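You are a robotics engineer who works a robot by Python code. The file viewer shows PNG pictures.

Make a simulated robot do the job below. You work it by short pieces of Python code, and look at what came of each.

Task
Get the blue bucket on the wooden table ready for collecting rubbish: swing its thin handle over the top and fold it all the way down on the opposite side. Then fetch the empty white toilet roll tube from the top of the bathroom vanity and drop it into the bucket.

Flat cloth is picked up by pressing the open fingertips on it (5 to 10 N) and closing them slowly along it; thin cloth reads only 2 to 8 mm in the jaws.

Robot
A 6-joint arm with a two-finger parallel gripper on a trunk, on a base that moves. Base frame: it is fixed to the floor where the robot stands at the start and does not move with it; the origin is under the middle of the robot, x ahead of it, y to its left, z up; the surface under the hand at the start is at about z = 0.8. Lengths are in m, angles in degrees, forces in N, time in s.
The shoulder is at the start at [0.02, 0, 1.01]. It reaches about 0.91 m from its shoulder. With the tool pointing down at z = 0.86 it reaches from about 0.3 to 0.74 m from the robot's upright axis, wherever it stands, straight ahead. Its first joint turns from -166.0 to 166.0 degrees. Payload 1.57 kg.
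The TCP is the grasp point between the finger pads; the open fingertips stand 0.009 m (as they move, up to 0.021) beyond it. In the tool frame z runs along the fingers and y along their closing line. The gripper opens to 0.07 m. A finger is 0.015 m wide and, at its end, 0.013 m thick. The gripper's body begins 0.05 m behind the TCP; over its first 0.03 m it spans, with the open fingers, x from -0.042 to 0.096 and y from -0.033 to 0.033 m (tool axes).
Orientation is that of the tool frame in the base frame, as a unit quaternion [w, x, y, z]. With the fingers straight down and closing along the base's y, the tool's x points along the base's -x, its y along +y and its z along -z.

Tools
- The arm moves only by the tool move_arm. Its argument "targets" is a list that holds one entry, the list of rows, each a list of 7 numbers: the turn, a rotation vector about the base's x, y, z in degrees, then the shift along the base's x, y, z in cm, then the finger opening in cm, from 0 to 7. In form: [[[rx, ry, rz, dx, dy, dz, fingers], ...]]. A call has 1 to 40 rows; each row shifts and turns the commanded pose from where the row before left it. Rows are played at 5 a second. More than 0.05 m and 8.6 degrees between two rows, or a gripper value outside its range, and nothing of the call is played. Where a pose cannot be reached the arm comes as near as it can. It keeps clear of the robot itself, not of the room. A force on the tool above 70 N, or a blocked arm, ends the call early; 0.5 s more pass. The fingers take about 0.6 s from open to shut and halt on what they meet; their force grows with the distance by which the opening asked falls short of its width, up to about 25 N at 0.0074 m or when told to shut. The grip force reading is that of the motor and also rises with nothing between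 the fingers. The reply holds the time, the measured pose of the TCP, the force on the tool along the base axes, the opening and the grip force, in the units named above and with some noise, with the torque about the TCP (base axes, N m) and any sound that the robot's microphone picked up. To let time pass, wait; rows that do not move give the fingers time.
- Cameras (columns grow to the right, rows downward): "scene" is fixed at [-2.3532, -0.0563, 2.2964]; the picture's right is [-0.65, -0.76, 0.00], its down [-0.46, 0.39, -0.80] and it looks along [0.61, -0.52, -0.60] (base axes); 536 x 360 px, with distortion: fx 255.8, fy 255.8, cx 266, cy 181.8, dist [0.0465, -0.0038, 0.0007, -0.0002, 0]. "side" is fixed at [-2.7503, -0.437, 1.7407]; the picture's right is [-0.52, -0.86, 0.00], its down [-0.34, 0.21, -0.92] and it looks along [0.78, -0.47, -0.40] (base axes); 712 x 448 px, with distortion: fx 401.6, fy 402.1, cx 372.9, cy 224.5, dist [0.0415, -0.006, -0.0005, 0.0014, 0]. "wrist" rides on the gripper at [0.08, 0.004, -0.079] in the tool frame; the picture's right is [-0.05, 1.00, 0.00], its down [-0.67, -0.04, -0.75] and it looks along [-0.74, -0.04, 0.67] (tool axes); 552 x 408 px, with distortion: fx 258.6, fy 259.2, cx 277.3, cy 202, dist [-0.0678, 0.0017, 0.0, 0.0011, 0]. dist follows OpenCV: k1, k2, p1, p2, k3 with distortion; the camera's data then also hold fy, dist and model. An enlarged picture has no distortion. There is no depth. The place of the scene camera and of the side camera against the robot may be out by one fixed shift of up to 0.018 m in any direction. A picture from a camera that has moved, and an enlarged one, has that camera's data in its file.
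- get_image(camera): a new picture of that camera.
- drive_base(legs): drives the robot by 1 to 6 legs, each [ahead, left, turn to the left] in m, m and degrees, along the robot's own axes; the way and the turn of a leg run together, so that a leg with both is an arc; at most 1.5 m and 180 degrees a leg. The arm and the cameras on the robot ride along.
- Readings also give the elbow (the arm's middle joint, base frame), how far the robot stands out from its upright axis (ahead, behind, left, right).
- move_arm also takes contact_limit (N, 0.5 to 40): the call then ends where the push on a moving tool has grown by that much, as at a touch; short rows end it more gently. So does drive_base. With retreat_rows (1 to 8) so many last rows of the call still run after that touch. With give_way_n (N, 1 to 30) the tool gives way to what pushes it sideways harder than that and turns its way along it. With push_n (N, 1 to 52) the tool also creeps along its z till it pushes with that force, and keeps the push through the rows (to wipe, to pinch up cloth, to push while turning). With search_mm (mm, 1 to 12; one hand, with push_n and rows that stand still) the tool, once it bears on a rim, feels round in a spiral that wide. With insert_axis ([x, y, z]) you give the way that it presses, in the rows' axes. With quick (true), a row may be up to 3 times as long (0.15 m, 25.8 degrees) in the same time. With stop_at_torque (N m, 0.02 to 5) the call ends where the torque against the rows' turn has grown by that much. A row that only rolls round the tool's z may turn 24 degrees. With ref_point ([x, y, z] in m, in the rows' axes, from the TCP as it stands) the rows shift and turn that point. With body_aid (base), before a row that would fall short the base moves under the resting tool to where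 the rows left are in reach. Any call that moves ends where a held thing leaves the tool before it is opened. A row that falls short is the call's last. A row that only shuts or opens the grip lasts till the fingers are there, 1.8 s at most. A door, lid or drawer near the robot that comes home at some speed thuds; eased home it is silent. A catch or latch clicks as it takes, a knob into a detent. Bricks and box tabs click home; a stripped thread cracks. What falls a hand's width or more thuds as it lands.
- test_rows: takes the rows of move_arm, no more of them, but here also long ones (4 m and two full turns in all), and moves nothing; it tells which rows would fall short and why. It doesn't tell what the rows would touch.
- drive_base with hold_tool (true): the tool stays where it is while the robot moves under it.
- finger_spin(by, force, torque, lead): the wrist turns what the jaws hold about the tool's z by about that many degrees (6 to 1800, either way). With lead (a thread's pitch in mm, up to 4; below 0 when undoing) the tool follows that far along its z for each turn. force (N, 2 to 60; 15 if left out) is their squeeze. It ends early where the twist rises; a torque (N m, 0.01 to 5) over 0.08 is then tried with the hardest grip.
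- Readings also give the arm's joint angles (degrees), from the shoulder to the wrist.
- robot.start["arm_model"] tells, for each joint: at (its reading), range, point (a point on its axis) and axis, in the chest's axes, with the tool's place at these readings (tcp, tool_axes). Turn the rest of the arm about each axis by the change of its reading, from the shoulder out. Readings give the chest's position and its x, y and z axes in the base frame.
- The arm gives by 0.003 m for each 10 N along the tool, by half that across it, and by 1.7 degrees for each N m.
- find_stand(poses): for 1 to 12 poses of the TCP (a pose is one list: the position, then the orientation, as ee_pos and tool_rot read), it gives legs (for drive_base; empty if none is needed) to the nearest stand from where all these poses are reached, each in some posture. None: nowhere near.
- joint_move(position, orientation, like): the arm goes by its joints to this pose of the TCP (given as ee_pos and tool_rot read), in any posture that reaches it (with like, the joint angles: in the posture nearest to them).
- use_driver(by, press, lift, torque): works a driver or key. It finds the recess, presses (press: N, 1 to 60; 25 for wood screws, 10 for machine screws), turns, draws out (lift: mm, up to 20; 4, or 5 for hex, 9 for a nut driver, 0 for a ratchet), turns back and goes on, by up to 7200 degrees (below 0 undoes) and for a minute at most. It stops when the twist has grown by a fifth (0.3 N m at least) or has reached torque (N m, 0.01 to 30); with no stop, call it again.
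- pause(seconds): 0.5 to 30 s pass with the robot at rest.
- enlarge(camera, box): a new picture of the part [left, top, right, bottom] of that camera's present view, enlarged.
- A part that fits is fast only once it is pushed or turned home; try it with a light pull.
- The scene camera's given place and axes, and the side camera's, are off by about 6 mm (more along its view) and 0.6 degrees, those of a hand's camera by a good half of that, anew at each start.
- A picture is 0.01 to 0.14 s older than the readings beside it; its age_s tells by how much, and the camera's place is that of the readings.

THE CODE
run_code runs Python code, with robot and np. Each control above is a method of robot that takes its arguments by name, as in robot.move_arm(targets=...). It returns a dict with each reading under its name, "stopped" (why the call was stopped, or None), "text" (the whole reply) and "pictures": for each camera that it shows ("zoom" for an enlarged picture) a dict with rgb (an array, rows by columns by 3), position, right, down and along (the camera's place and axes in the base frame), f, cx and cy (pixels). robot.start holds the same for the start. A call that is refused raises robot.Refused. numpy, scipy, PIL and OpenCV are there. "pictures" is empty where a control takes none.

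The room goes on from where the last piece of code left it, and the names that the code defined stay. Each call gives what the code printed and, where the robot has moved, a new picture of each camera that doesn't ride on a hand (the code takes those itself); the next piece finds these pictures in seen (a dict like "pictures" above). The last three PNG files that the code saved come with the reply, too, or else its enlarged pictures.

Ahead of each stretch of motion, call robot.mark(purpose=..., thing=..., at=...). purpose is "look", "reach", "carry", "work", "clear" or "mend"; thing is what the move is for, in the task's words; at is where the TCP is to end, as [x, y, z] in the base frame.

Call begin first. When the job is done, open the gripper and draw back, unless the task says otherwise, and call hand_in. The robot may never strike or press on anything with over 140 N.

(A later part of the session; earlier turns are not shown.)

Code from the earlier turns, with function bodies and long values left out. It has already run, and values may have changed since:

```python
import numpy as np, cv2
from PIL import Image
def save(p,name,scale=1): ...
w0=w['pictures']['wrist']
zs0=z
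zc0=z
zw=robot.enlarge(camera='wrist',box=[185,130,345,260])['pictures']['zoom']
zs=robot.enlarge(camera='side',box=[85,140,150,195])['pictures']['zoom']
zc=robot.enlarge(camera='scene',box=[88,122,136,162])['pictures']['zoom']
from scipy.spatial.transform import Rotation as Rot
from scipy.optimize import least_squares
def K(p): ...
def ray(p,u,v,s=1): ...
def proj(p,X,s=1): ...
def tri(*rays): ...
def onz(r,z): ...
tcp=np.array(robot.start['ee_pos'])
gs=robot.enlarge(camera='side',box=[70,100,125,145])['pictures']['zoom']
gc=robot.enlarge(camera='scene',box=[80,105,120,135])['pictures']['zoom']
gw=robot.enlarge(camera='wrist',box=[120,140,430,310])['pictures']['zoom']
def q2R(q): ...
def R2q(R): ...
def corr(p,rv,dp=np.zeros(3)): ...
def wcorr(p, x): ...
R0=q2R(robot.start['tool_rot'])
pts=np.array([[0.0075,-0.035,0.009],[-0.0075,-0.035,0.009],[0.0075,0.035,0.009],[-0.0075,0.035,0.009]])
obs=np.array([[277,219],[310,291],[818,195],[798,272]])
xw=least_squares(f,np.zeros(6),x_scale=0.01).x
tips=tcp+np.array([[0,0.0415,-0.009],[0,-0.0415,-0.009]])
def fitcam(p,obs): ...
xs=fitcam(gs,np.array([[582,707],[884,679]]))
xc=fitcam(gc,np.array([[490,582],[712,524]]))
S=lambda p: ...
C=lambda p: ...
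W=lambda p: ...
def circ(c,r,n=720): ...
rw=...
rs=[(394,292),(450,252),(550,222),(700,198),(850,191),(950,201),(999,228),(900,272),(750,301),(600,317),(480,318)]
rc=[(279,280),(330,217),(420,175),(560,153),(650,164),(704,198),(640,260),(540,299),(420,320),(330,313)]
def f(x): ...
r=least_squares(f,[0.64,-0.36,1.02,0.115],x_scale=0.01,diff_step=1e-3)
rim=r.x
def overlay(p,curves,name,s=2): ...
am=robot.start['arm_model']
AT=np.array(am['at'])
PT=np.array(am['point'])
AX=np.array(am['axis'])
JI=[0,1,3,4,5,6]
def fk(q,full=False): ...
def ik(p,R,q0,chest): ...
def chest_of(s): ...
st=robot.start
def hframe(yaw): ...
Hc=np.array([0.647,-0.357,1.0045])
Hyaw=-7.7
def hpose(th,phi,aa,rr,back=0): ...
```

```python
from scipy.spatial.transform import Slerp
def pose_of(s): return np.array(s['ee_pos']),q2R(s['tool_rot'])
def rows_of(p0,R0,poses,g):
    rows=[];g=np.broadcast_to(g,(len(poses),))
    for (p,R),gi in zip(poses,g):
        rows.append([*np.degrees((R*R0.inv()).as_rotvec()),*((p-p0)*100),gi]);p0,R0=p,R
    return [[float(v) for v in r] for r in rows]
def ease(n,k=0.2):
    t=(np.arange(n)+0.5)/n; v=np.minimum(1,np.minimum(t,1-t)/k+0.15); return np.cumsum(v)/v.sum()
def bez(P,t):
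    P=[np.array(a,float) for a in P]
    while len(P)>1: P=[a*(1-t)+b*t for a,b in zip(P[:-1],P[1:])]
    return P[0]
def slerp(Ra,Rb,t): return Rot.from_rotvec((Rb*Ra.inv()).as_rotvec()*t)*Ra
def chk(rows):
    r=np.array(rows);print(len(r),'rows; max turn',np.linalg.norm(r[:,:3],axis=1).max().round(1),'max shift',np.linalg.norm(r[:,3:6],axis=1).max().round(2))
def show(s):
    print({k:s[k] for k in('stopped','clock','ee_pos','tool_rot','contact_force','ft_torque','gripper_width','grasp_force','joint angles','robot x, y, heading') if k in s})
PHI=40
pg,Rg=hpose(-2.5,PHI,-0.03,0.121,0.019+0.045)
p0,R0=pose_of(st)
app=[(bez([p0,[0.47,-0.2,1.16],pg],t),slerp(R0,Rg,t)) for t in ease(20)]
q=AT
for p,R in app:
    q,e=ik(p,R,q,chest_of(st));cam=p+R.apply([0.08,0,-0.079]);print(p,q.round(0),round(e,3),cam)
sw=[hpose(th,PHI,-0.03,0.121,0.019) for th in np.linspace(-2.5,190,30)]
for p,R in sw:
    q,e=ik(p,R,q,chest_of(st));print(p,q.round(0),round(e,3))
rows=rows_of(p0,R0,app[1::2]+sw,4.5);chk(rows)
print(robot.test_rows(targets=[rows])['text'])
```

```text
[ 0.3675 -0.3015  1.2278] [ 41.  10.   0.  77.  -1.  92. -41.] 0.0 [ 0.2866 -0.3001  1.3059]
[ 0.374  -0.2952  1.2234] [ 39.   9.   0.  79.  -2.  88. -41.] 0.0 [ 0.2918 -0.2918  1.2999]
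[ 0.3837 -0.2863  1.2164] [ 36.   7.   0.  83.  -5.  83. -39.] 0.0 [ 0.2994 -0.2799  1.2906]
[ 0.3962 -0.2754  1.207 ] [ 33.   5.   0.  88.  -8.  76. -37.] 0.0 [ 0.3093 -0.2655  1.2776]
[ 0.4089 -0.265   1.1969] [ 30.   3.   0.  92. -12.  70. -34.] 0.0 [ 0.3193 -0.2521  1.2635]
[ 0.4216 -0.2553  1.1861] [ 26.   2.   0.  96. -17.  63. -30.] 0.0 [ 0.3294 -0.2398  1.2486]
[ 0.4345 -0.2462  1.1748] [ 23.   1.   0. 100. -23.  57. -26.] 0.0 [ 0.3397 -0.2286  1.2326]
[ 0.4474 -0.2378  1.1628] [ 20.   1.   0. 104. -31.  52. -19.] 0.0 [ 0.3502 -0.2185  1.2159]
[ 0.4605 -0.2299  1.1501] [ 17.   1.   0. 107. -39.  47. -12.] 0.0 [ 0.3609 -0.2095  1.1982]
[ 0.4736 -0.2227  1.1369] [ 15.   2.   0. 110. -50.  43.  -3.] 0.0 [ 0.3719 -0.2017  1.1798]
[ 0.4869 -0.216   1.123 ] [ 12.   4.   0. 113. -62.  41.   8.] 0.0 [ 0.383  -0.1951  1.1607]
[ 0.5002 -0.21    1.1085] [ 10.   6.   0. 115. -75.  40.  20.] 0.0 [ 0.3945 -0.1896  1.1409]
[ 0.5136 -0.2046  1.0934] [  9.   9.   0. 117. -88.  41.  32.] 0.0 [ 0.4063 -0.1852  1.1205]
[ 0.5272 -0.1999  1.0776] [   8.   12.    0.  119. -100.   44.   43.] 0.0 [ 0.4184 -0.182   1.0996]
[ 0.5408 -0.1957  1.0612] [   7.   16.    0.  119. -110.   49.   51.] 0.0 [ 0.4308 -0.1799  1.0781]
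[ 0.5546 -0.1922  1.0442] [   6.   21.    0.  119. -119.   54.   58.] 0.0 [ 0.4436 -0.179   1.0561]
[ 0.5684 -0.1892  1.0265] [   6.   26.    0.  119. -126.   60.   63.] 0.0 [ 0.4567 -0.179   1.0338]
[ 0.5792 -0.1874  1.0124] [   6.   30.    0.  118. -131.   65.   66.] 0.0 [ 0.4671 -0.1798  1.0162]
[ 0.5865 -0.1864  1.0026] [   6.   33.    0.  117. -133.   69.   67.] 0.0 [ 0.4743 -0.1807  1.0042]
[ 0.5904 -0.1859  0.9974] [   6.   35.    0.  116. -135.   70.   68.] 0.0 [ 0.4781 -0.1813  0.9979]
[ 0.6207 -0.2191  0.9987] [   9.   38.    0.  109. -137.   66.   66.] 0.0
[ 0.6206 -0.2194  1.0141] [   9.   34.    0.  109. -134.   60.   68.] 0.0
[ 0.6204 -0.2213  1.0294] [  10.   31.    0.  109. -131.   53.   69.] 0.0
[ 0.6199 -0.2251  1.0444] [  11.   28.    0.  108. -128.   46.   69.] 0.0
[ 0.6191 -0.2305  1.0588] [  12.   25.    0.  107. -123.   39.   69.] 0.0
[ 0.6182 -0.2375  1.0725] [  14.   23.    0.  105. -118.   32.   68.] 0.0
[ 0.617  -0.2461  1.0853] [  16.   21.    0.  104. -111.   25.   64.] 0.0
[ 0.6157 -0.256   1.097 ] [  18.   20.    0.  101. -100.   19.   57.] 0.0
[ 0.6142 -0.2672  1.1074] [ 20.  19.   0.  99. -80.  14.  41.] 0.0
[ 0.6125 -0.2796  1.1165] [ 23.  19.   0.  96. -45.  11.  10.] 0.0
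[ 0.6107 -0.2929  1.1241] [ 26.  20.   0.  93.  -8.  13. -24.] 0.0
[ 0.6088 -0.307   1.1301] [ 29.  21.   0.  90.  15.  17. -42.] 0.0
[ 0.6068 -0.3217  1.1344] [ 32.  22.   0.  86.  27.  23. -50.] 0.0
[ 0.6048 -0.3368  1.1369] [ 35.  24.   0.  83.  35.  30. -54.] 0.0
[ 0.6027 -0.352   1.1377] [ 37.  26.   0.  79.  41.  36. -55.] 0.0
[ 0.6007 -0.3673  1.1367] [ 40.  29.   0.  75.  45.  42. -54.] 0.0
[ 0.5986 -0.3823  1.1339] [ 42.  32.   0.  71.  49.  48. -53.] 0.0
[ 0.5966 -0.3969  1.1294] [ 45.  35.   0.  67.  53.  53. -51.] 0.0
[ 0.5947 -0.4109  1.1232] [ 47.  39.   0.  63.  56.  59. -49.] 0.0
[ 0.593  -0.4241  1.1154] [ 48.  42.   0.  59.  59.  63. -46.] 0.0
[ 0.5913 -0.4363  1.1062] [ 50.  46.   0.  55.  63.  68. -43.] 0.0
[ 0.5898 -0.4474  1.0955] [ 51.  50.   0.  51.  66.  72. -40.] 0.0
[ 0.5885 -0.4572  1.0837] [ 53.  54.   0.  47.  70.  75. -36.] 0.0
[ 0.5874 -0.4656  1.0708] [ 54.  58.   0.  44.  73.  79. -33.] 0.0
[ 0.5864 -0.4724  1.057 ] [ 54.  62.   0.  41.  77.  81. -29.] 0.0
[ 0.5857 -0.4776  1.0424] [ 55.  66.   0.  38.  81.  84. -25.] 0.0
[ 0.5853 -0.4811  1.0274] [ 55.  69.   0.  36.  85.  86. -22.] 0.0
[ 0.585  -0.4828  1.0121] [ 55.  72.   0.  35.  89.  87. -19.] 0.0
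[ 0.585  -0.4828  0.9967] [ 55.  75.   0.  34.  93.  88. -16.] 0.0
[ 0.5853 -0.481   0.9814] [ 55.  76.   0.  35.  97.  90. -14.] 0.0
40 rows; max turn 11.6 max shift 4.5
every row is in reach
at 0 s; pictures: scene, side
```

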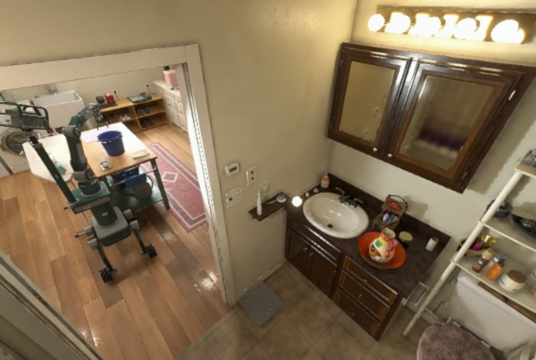

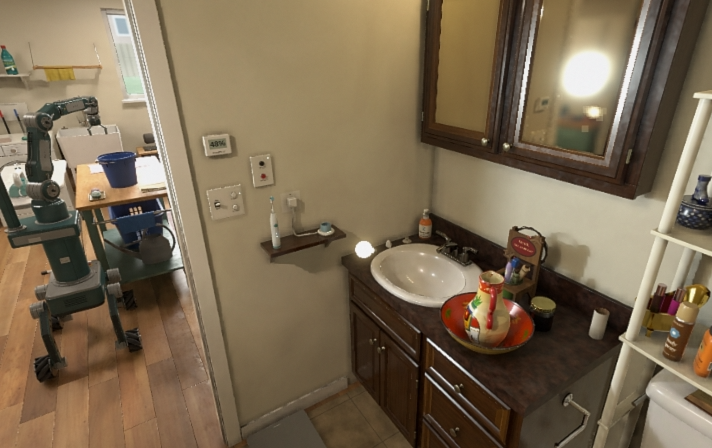

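```python
PHI=42
pg,Rg=hpose(-2.5,PHI,-0.03,0.121,0.019+0.045)
app=[(bez([p0,[0.47,-0.2,1.16],pg],t),slerp(R0,Rg,t)) for t in ease(20)]
rows=rows_of(p0,R0,app,[7]*12+[6.5,6,5.5,5,5,5,5,5]);chk(rows)
robot.mark(purpose='reach',thing="blue bucket's thin handle",at=[float(v) for v in hpose(-2.5,PHI,-0.03,0.121,0.019)[0]])
s=robot.move_arm(targets=[rows[:12]]);show(s)
w1=robot.get_image(camera='wrist')['pictures']['wrist']
zw1=robot.enlarge(camera='wrist',box=[0,100,300,320])['pictures']['zoom']
def boxat(p,X,hw,hh):
    u,v=proj(p,X)[0];H,Wd=p['rgb'].shape[:2]
    return [int(max(0,u-hw)),int(max(0,v-hh)),int(min(Wd,u+hw)),int(min(H,v+hh))]
zw1g=robot.enlarge(camera='wrist',box=boxat(W(w1),[0.65,-0.25,1.0],54,40))['pictures']['zoom']
if not s['stopped']:
    s=robot.move_arm(targets=[rows[12:]]);show(s)
w2=robot.get_image(camera='wrist')['pictures']['wrist']
zw2g=robot.enlarge(camera='wrist',box=boxat(W(w2),[0.64,-0.25,1.0],60,45))['pictures']['zoom']
save(zw1,'a.png',2);save(w2,'b.png',2);save(zw2g,'c.png',2)
```

```text
20 rows; max turn 5.8 max shift 2.28
{'stopped': None, 'clock': 3.6, 'ee_pos': [0.4995, -0.2088, 1.1096], 'tool_rot': [0.158, -0.169, 0.861, -0.453], 'contact_force': [-1.0, 0.4, 0.6], 'ft_torque': [-0.01, -0.01, 0.01], 'gripper_width': 0.0694, 'grasp_force': 0.2, 'joint angles': [10.0, 6.3, 0.0, 114.6, -74.1, 41.8, 19.6], 'robot x, y, heading': [-0.0011, 0.0017, -0.0]}
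{'stopped': None, 'clock': 5.7, 'ee_pos': [0.5926, -0.184, 0.9978], 'tool_rot': [-0.237, 0.248, -0.65, 0.678], 'contact_force': [-0.4, -0.7, 0.1], 'ft_torque': [0.0, 0.0, 0.02], 'gripper_width': 0.0505, 'grasp_force': 0.0, 'joint angles': [5.0, 34.7, 0.0, 115.6, -131.9, 71.1, 66.7], 'robot x, y, heading': [-0.0011, 0.0017, -0.0]}
at 6 s; pictures: scene, side, a.png, b.png, c.png
```

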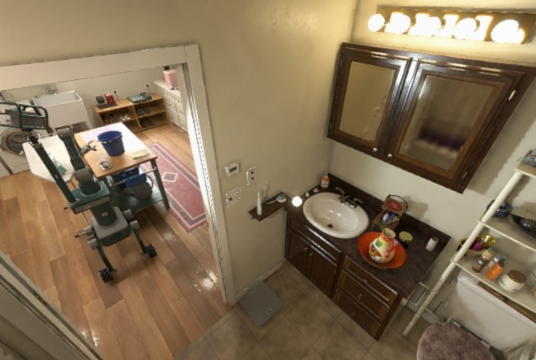

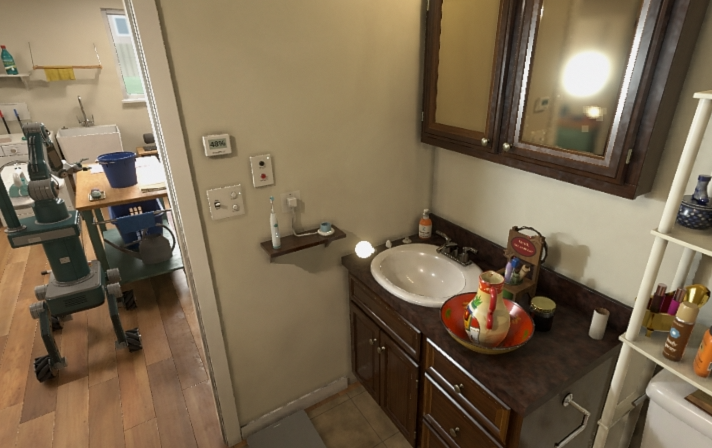

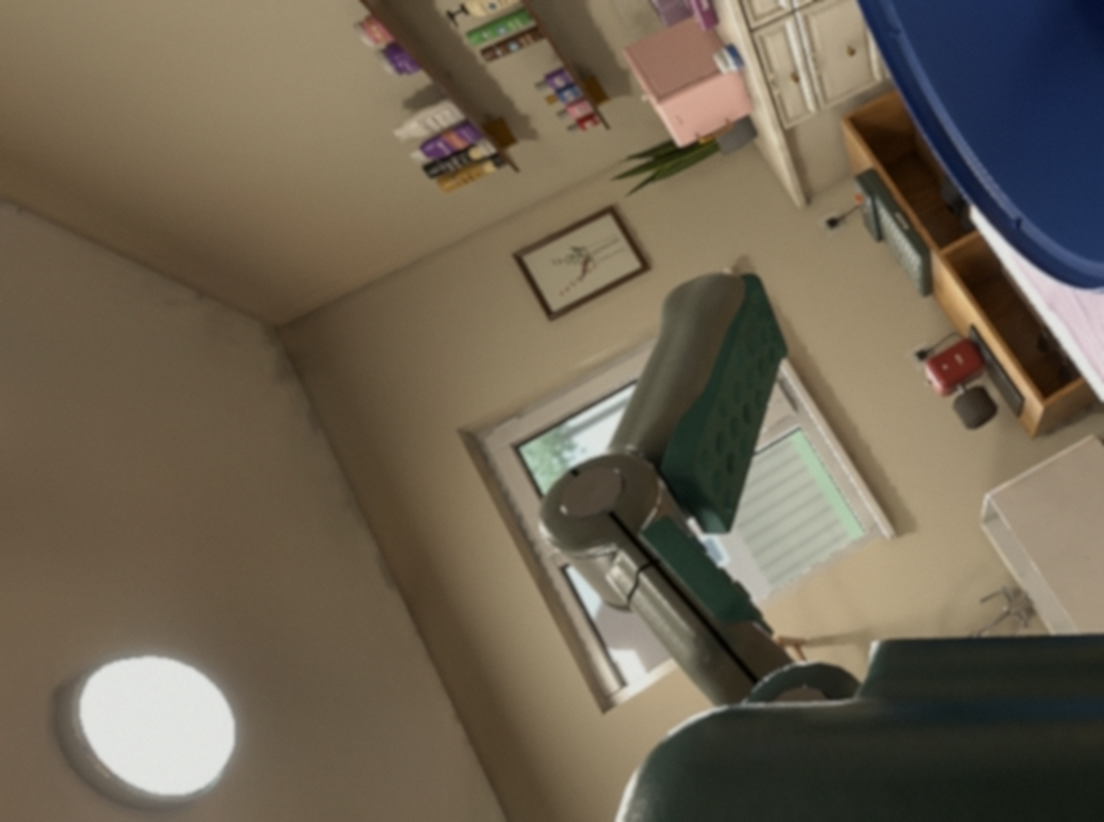

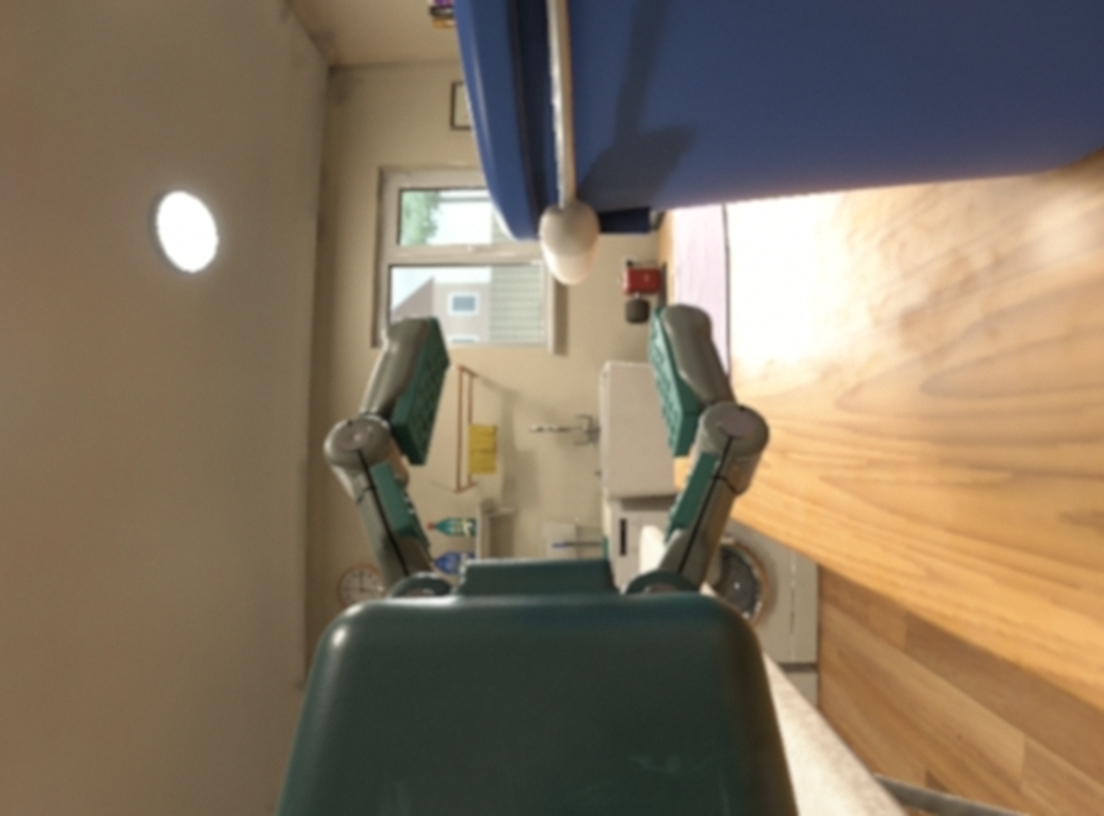

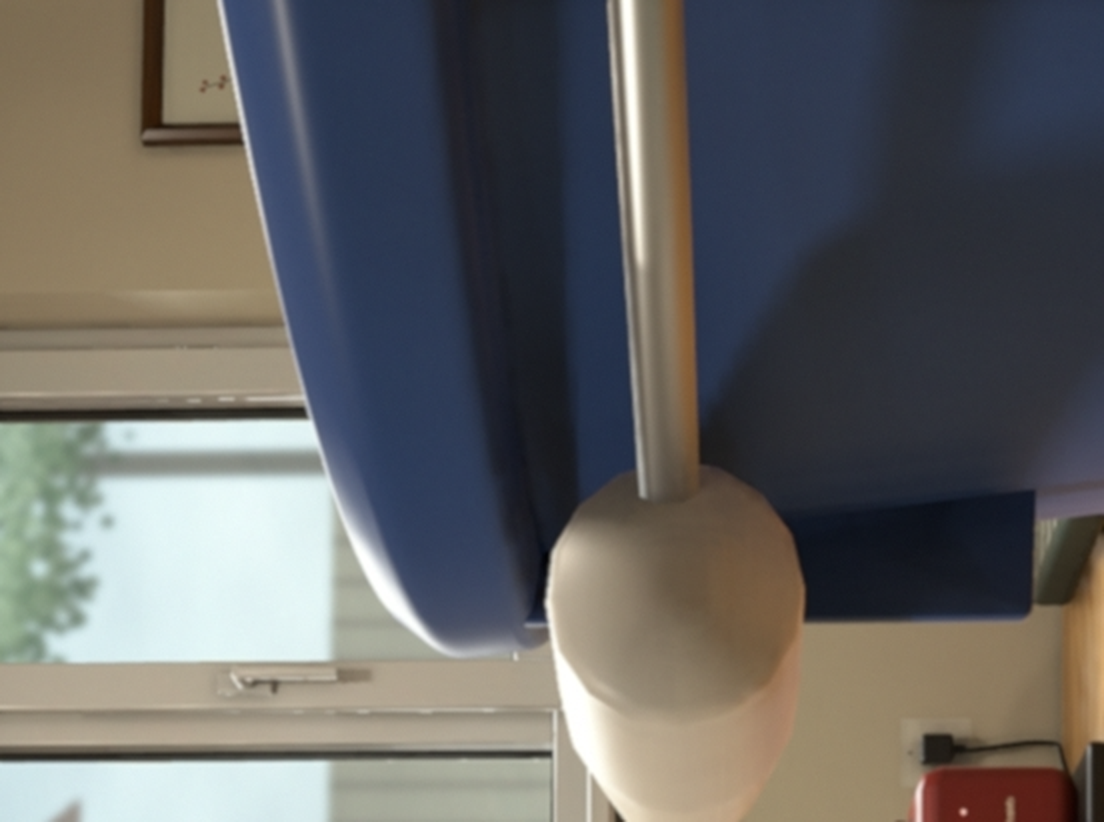

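```python
zw2h=robot.enlarge(camera='wrist',box=[235,85,335,160])['pictures']['zoom']
save(w1,'a.png',2);save(zw1g,'b.png',2);save(zw2h,'c.png',2)
print(zw2g['f'],zw1g['f'],zw2h['f'])
```

```text
1128.1 1301.3 1381.7
at 6 s; pictures: a.png, b.png, c.png
```

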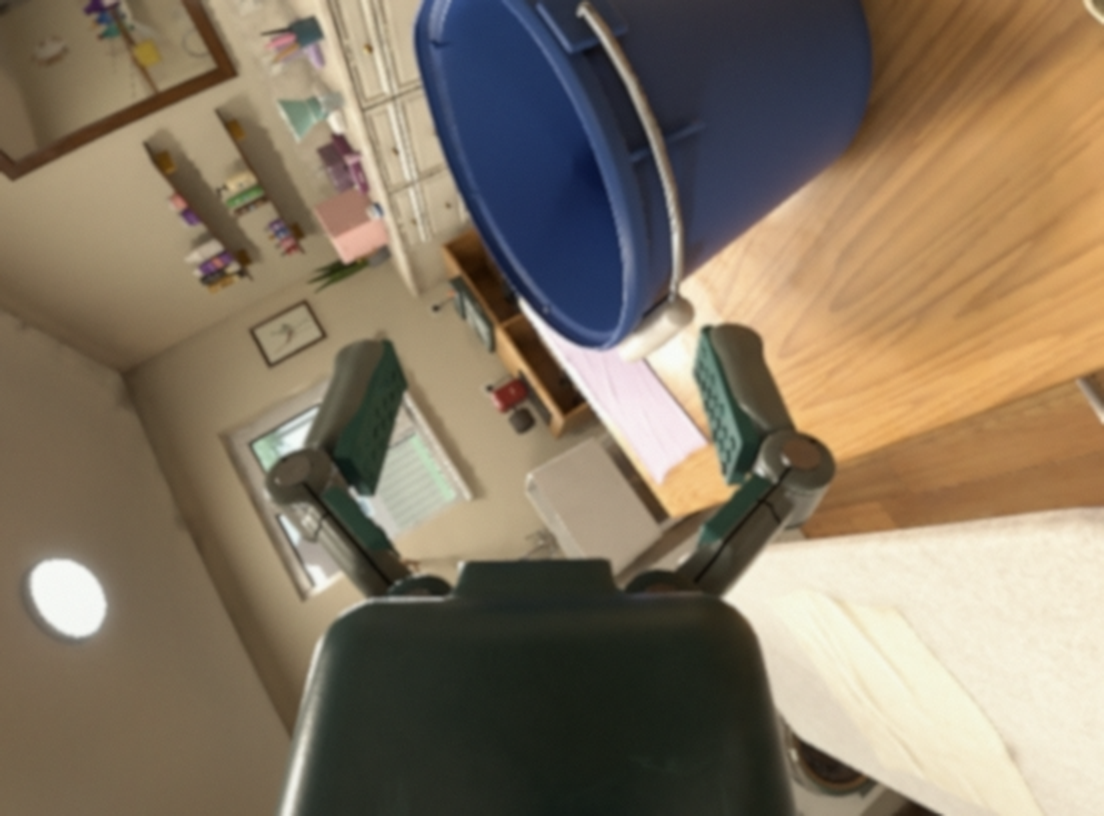

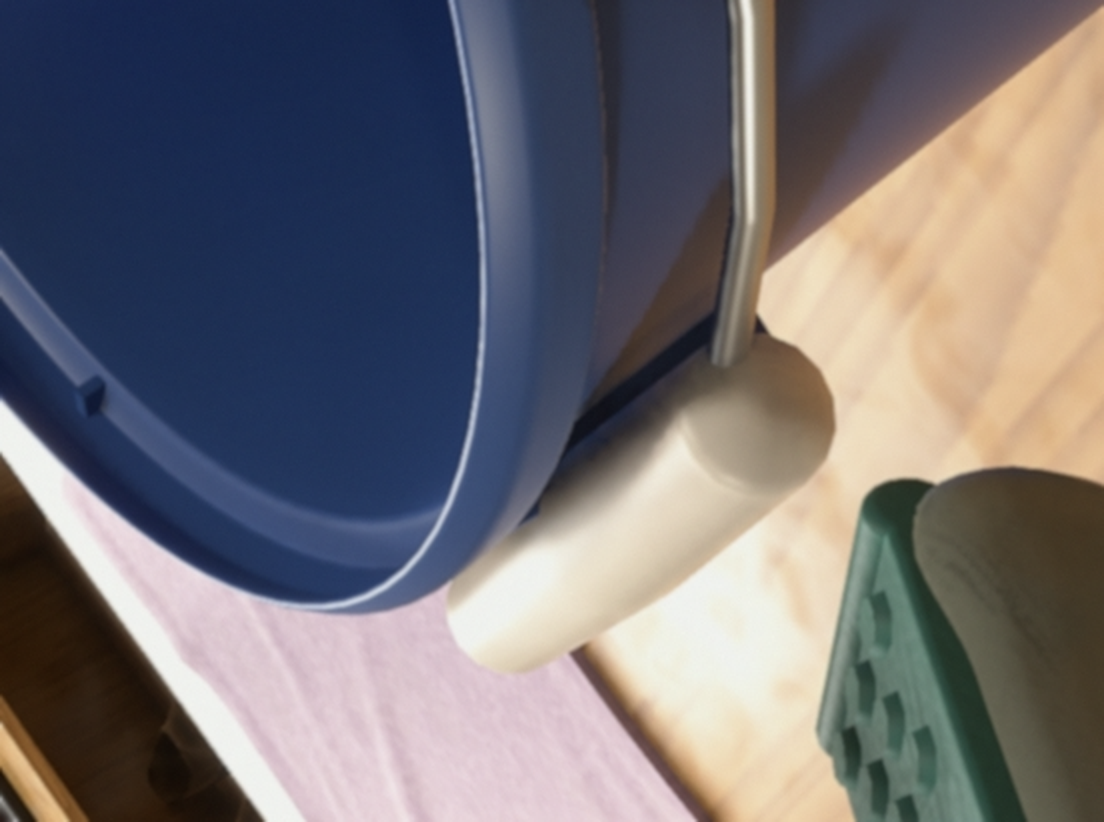

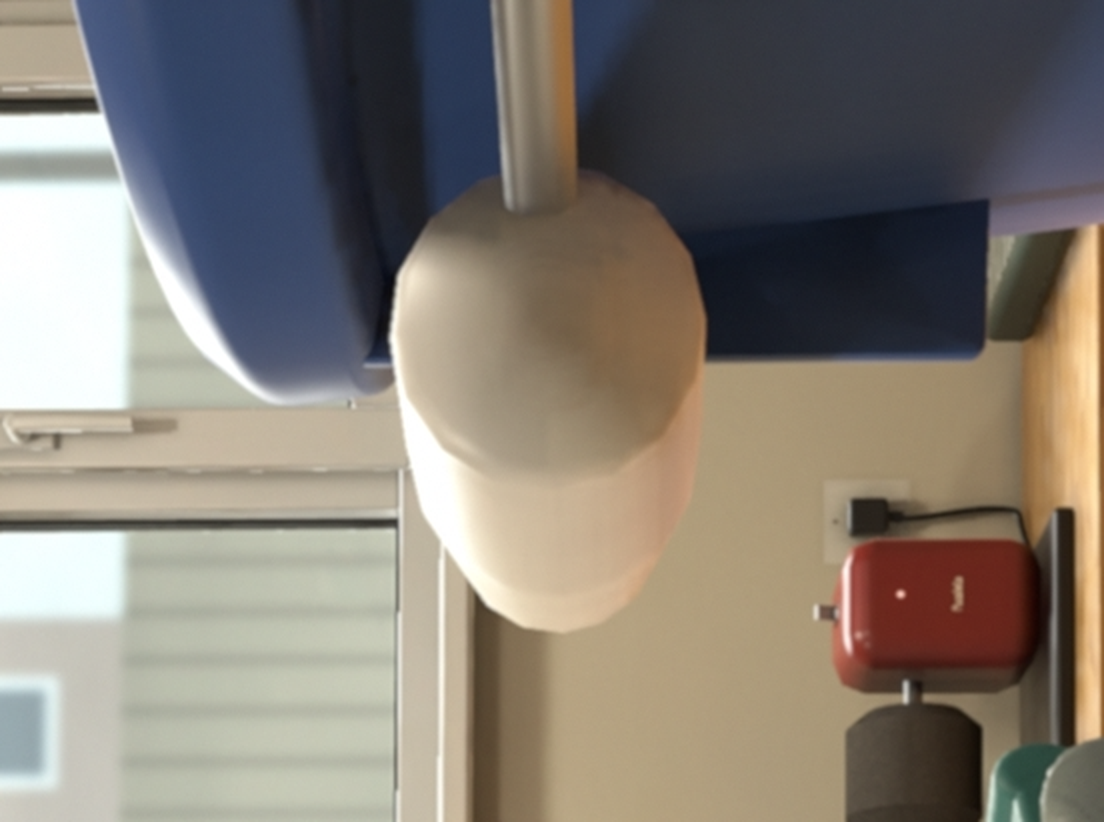

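```python
gn,e=tri(ray(W(zw),926,429,2),ray(W(zw1g),758,414,2),ray(W(zw2h),548,326,2));print(gn,e, 'radius',157/2/zw2h['f']*np.linalg.norm(gn-W(zw2h)['position']))
gf,e=tri(ray(W(zw),871,598,2),ray(W(zw1g),507,615,2),ray(W(zw2h),556,530,2));print(gf,e)
pv,e=tri(ray(W(zw),519,195,2),ray(W(w1),585,7,2));print('pivot',pv,e)
print(tri(ray(W(zw),519,195,2),ray(W(w1),585,7,2),ray(S(zs),663,360,2),ray(C(zc),518,346,2)))
print('wire entry',tri(ray(W(zw),898,428,2),ray(W(zw1g),730,358,2),ray(W(zw2h),540,195,2)))
print('n1',tri(ray(W(zw),652,712,2),ray(W(zw1g),90,396,2)))
d=gf-gn;print('yaw',np.degrees(np.arctan2(d[1],d[0])),np.linalg.norm(d))
# top edge of the rim
rw=[(300,718),(400,747),(500,756),(600,750),(700,726),(800,675),(400,287),(480,281),(600,291),(700,322),(800,383),(300,310)]
r1=[(455,0),(477,150),(485,300),(472,440),(430,540),(380,590),(320,606),(200,572),(100,505),(0,402)]
def f(x):
    P=circ(x[:3],x[3],6000); out=[]
    for p,o in((W(zw),rw),(W(zw1g),r1),(W(zw2g),[(218,0),(258,200),(302,400)])):
        uv=proj(p,P,2)
        out+= [np.min(np.linalg.norm(uv-np.array(a),axis=1)) for a in o]
    return np.array(out)
r=least_squares(f,[0.647,-0.357,1.02,0.11],x_scale=0.01,diff_step=1e-4); print(r.x,r.fun.round(1)); rim=r.x
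o,d=ray(W(zw2h),290,404,2); print('outer radius', abs(np.cross(d[:2]/np.linalg.norm(d[:2]),rim[:2]-o[:2])))
gm=(gn+gf)/2; print('grip mid',gm,np.linalg.norm((gm-rim[:3])[:2]),np.degrees(np.arctan2(*(gm-rim[:3])[[1,0]]))-90, 'pivot yaw',np.degrees(np.arctan2(*(rim[:3]-pv)[[1,0]])),np.linalg.norm((rim[:3]-pv)[:2]))
```

```text
[ 0.6287 -0.2331  0.9918] [0.001, 0.0007, 0.0005] radius 0.009301948147973334
[ 0.7084 -0.2449  0.9921] [0.0016, 0.0008, 0.0009]
pivot [ 0.533  -0.3401  0.9975] [0.0, 0.0]
(array([ 0.5313, -0.3402,  1.0018]), [0.0014, 0.0033, 0.0028, 0.0019])
wire entry (array([ 0.6278, -0.2403,  0.9917]), [0.0006, 0.0007, 0.0002])
n1 (array([ 0.75  , -0.3171,  1.0073]), [0.0004, 0.0004])
yaw -8.390844732249063 0.08057651874814677
[ 0.6508 -0.356   1.0178  0.1089] [5.7 3.9 0.7 0.8 1.3 0.2 2.8 1.7 1.2 1.4 0.9 2.4 1.  0.1 0.3 2.4 0.1 0.3
 1.7 2.8 0.3 1.6 0.7 0.9 3. ]
outer radius 0.1128960566502672
grip mid [ 0.6685 -0.239   0.992 ] 0.1183629479180437 -8.625459993275882 pivot yaw -7.72505788275076 0.11884724875517155
at 6 s; pictures: none, as the robot has not moved
```

```python
Hc=np.array([0.651,-0.356,0.998]); Hyaw=-8.2; HR=0.1184; TH0=-2.9
pG,RG_=hpose(TH0,PHI,-0.029,HR,0.019);print(pG)
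p0,R0=pose_of(s)
ps=[(p0+(pG-p0)*t,slerp(R0,RG_,t)) for t in ease(6,0.3)]
rows=rows_of(p0,R0,ps,[4.5,4,3.5,3.2,3.2,3.2]);chk(rows)
s=robot.move_arm(targets=[rows],contact_limit=3);show(s)
w3=robot.get_image(camera='wrist')['pictures']['wrist']
zw3=robot.enlarge(camera='wrist',box=[205,115,345,220])['pictures']['zoom']
overlay(W(zw3),[gn,gf,gn+(gf-gn)*0.14],'a.png');save(w3,'b.png',2)
z=robot.enlarge(camera='scene',box=[80,122,120,152])['pictures']['zoom'];save(z,'c.png',2)
```

```text
[ 0.627  -0.2202  0.9914]
6 rows; max turn 0.1 max shift 1.04
{'stopped': None, 'clock': 8.2, 'ee_pos': [0.6254, -0.2207, 0.9917], 'tool_rot': [-0.233, 0.253, -0.648, 0.679], 'contact_force': [-0.8, 0.3, 0.2], 'ft_torque': [0.01, -0.01, -0.03], 'gripper_width': 0.0315, 'grasp_force': 0.1, 'joint angles': [8.9, 39.4, 0.0, 107.4, -134.8, 67.2, 64.7], 'robot x, y, heading': [-0.0011, 0.0017, -0.0]}
at 8 s; pictures: scene, side, a.png, b.png, c.png
```

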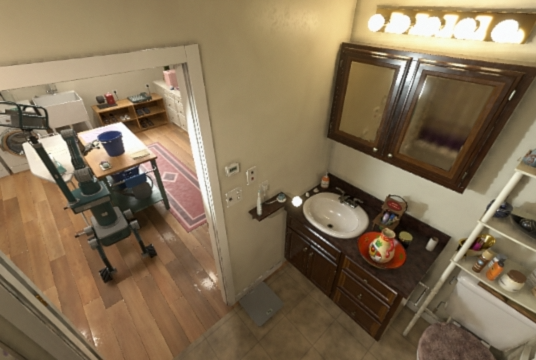

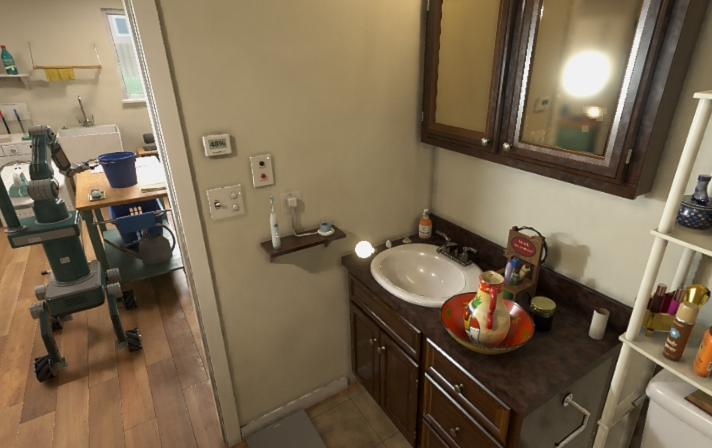

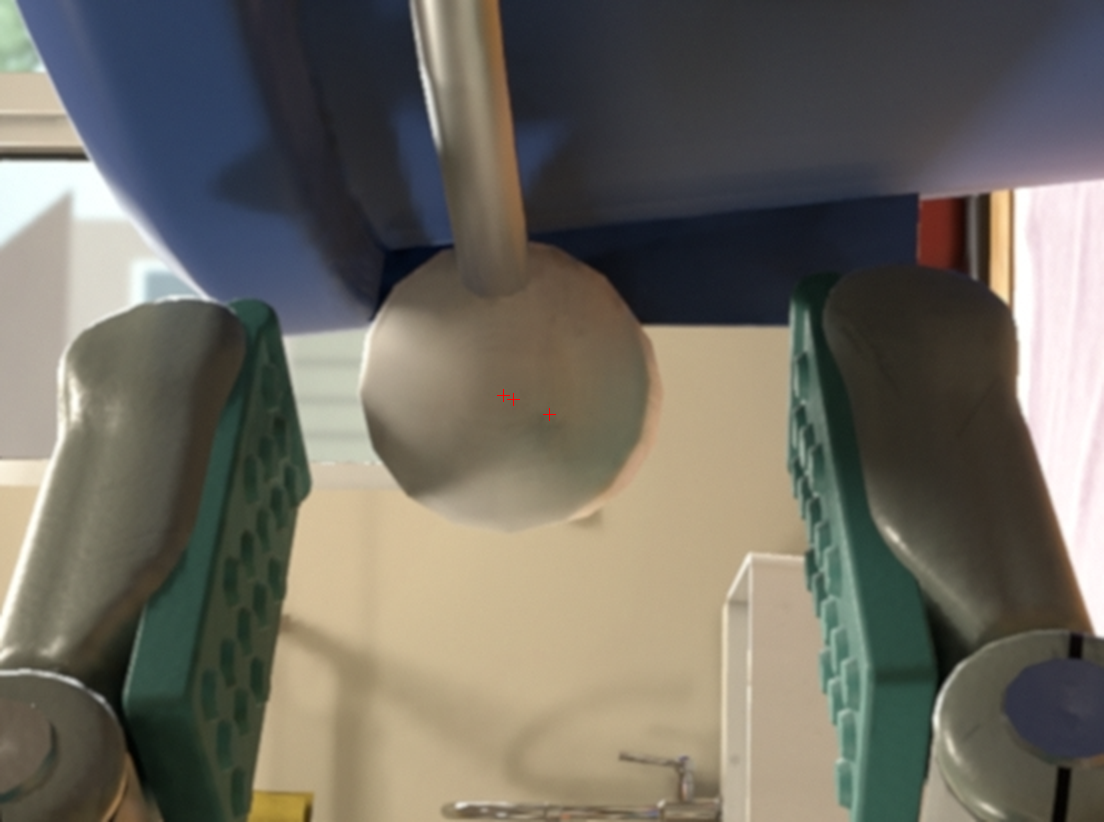

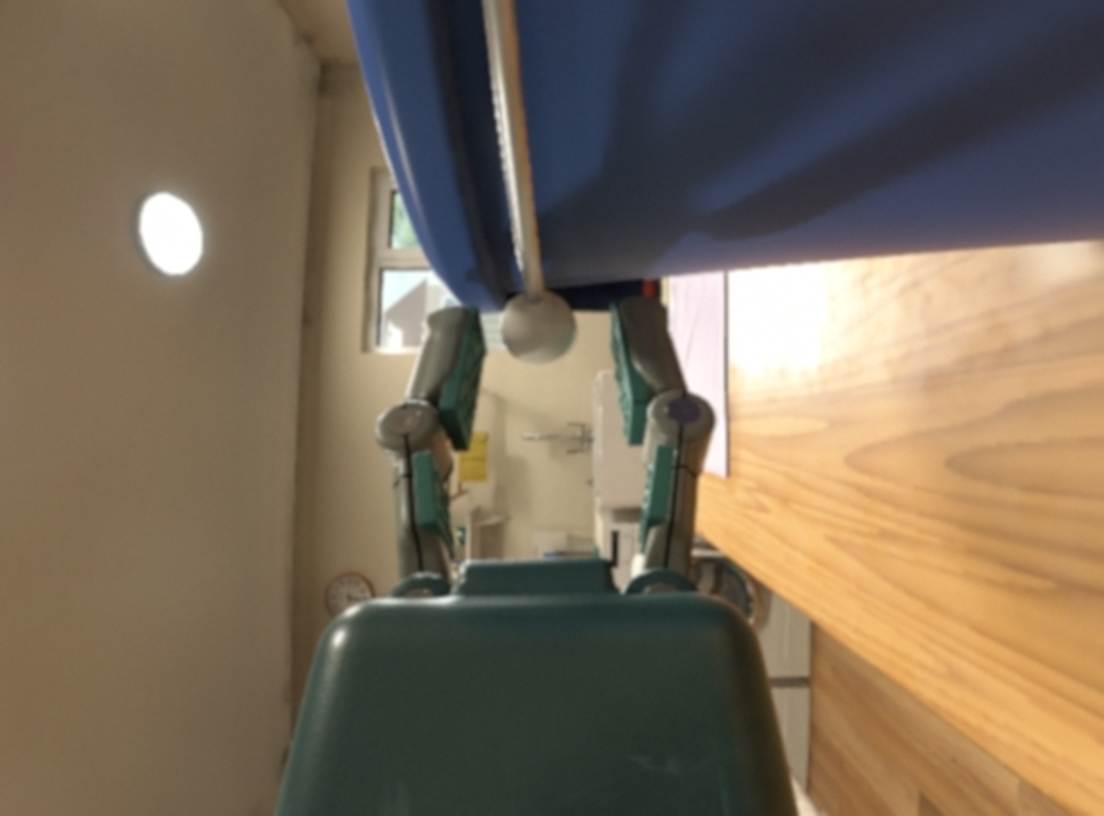

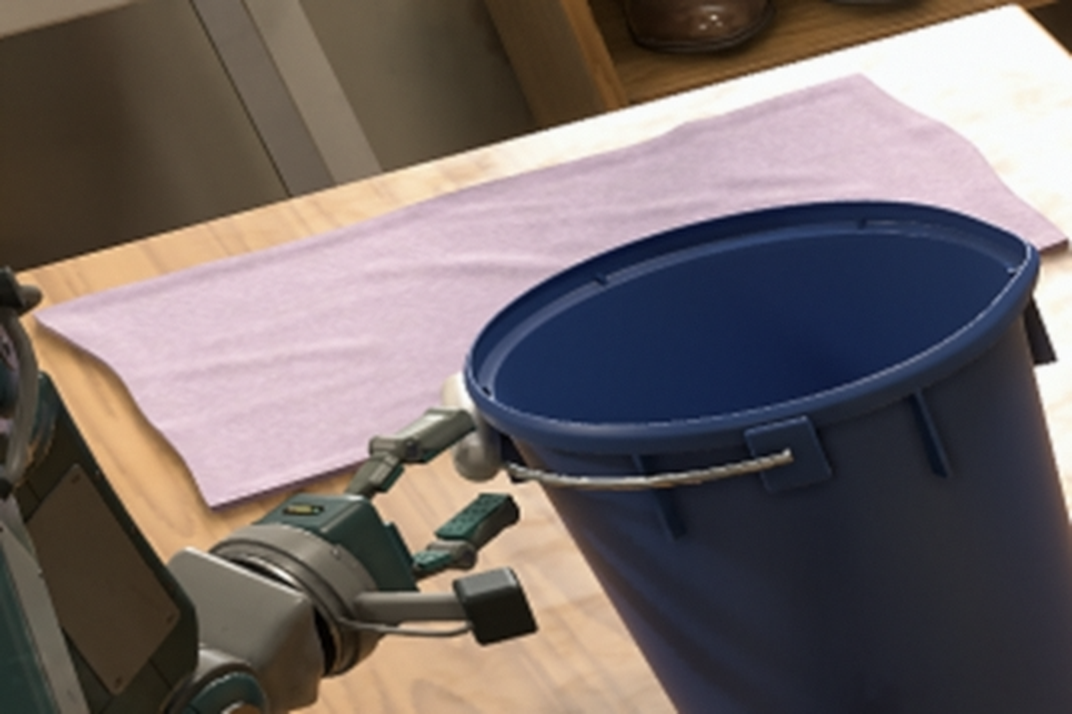

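```python
s=robot.move_arm(targets=[[[0,0,0,0.1,-0.03,0.15,2.4],[0,0,0,0,0,0,1.3],[0,0,0,0,0,0,1.3],[0,0,0,0,0,0,1.3]]]);print(s['text'])
zw4=robot.enlarge(camera='wrist',box=[205,115,345,220])['pictures']['zoom']
overlay(W(zw4),[gn,gf],'a.png')
```

```text
clock: 9.3
ee_pos: [0.6271, -0.2214, 0.9934]
tool_rot: [-0.231, 0.253, -0.648, 0.68]
contact_force: [-0.4, 0.2, -0.1]
mean force: [0.15, 0.35, 0.19]
ft_torque: [0.03, -0.02, 0.02]
gripper_width: 0.0183
grasp_force: 15.0
joint angles: [8.9, 39.3, 0.0, 107.1, -134.7, 67.0, 64.3]
elbow: [0.2784, -0.0384, 1.2666]
joints allow a turn about the tool's z of: [100.0, -230.0]
robot x, y, heading: [-0.0011, 0.0017, -0.0]
stands out: [0.647, 0.324, 0.297, 0.285]
chest position: [0.0021, 0.0007, 1.0095]
chest axes: [[1.0, 0.0, -0.0015], [0.0, 1.0, -0.0003], [0.0015, 0.0003, 1.0]]
at 9 s; pictures: scene, side, a.png
```

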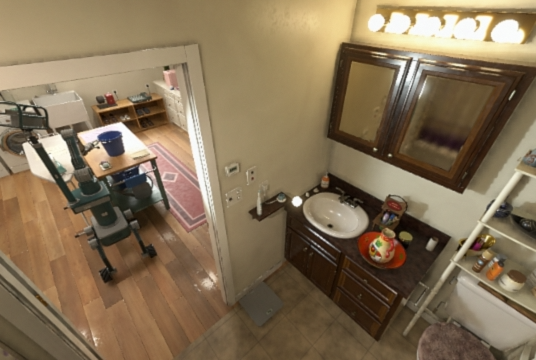

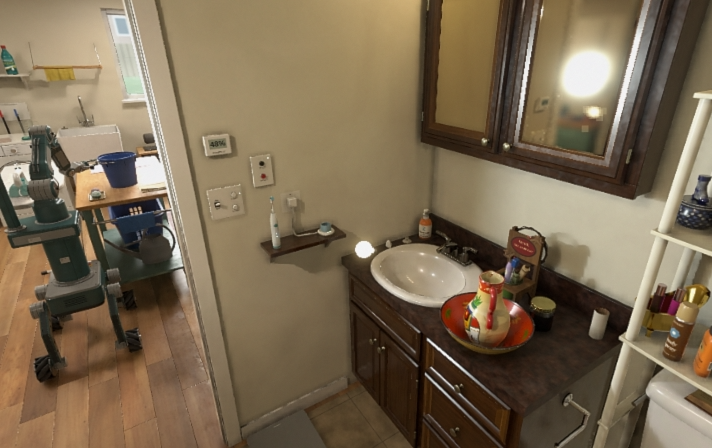

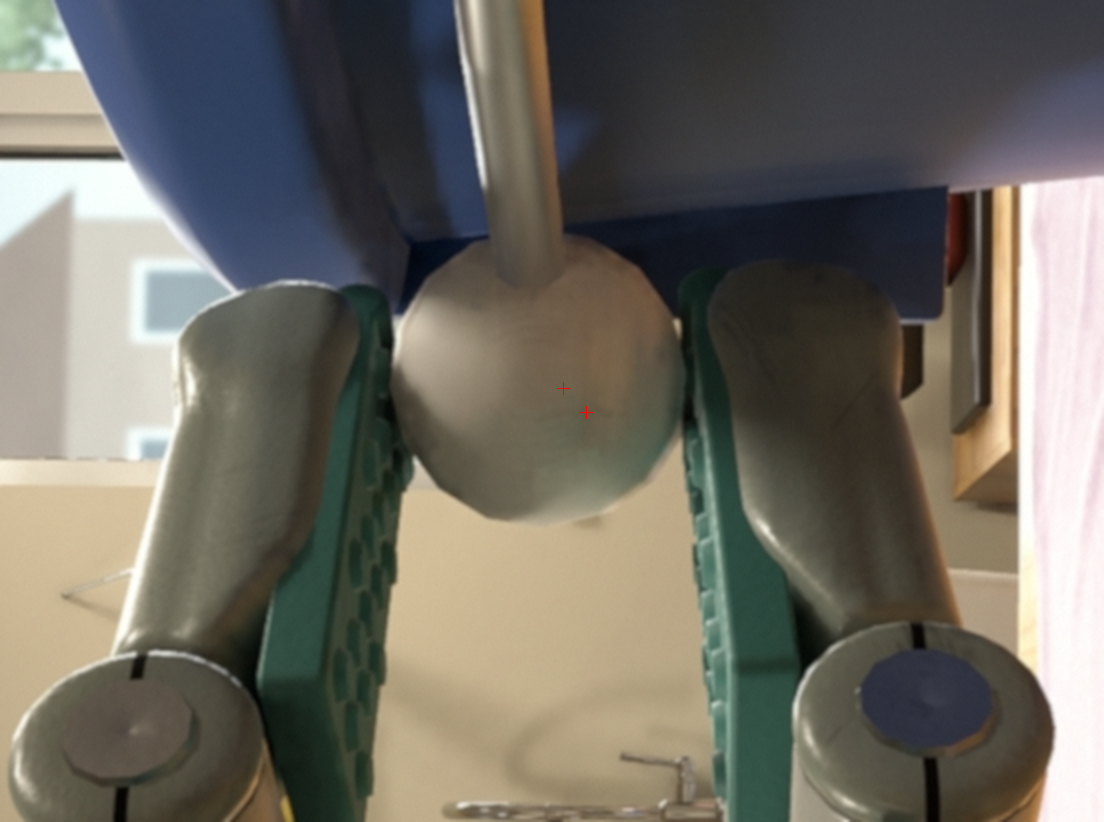

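```python
pA,RA=pose_of(s)
Hc=np.array([0.651,-0.356,0.999])
ha,hb=hframe(Hyaw)
def swing(d):
    Q=Rot.from_rotvec(ha*np.radians(d)); return Hc+Q.apply(pA-Hc),Q*RA
robot.mark(purpose='work',thing="blue bucket's thin handle",at=[float(v) for v in swing(185)[0]])
rows=rows_of(pA,RA,[swing(d) for d in (2,5,9,13,17,21,25,30)],1.3);chk(rows)
s=robot.move_arm(targets=[rows],contact_limit=4);show(s)
def views():
    a=robot.enlarge(camera='side',box=[85,140,150,195])['pictures']['zoom']
    b=robot.enlarge(camera='scene',box=[88,122,136,162])['pictures']['zoom']
    w=robot.get_image(camera='wrist')['pictures']['wrist']
    return a,b,w
a,b,w5=views();save(a,'a.png',2);save(w5,'b.png',2)
```

```text
8 rows; max turn 5.0 max shift 1.13
{'stopped': None, 'clock': 12.4, 'ee_pos': [0.6248, -0.2361, 1.0586], 'tool_rot': [0.312, -0.158, 0.793, -0.499], 'contact_force': [-0.5, 0.0, -1.8], 'ft_torque': [0.09, -0.08, 0.01], 'gripper_width': 0.0183, 'grasp_force': 14.9, 'joint angles': [12.2, 25.6, 0.0, 104.3, -116.5, 37.0, 64.5], 'robot x, y, heading': [-0.0011, 0.0017, -0.0]}
at 12 s; pictures: scene, side, a.png, b.png
```

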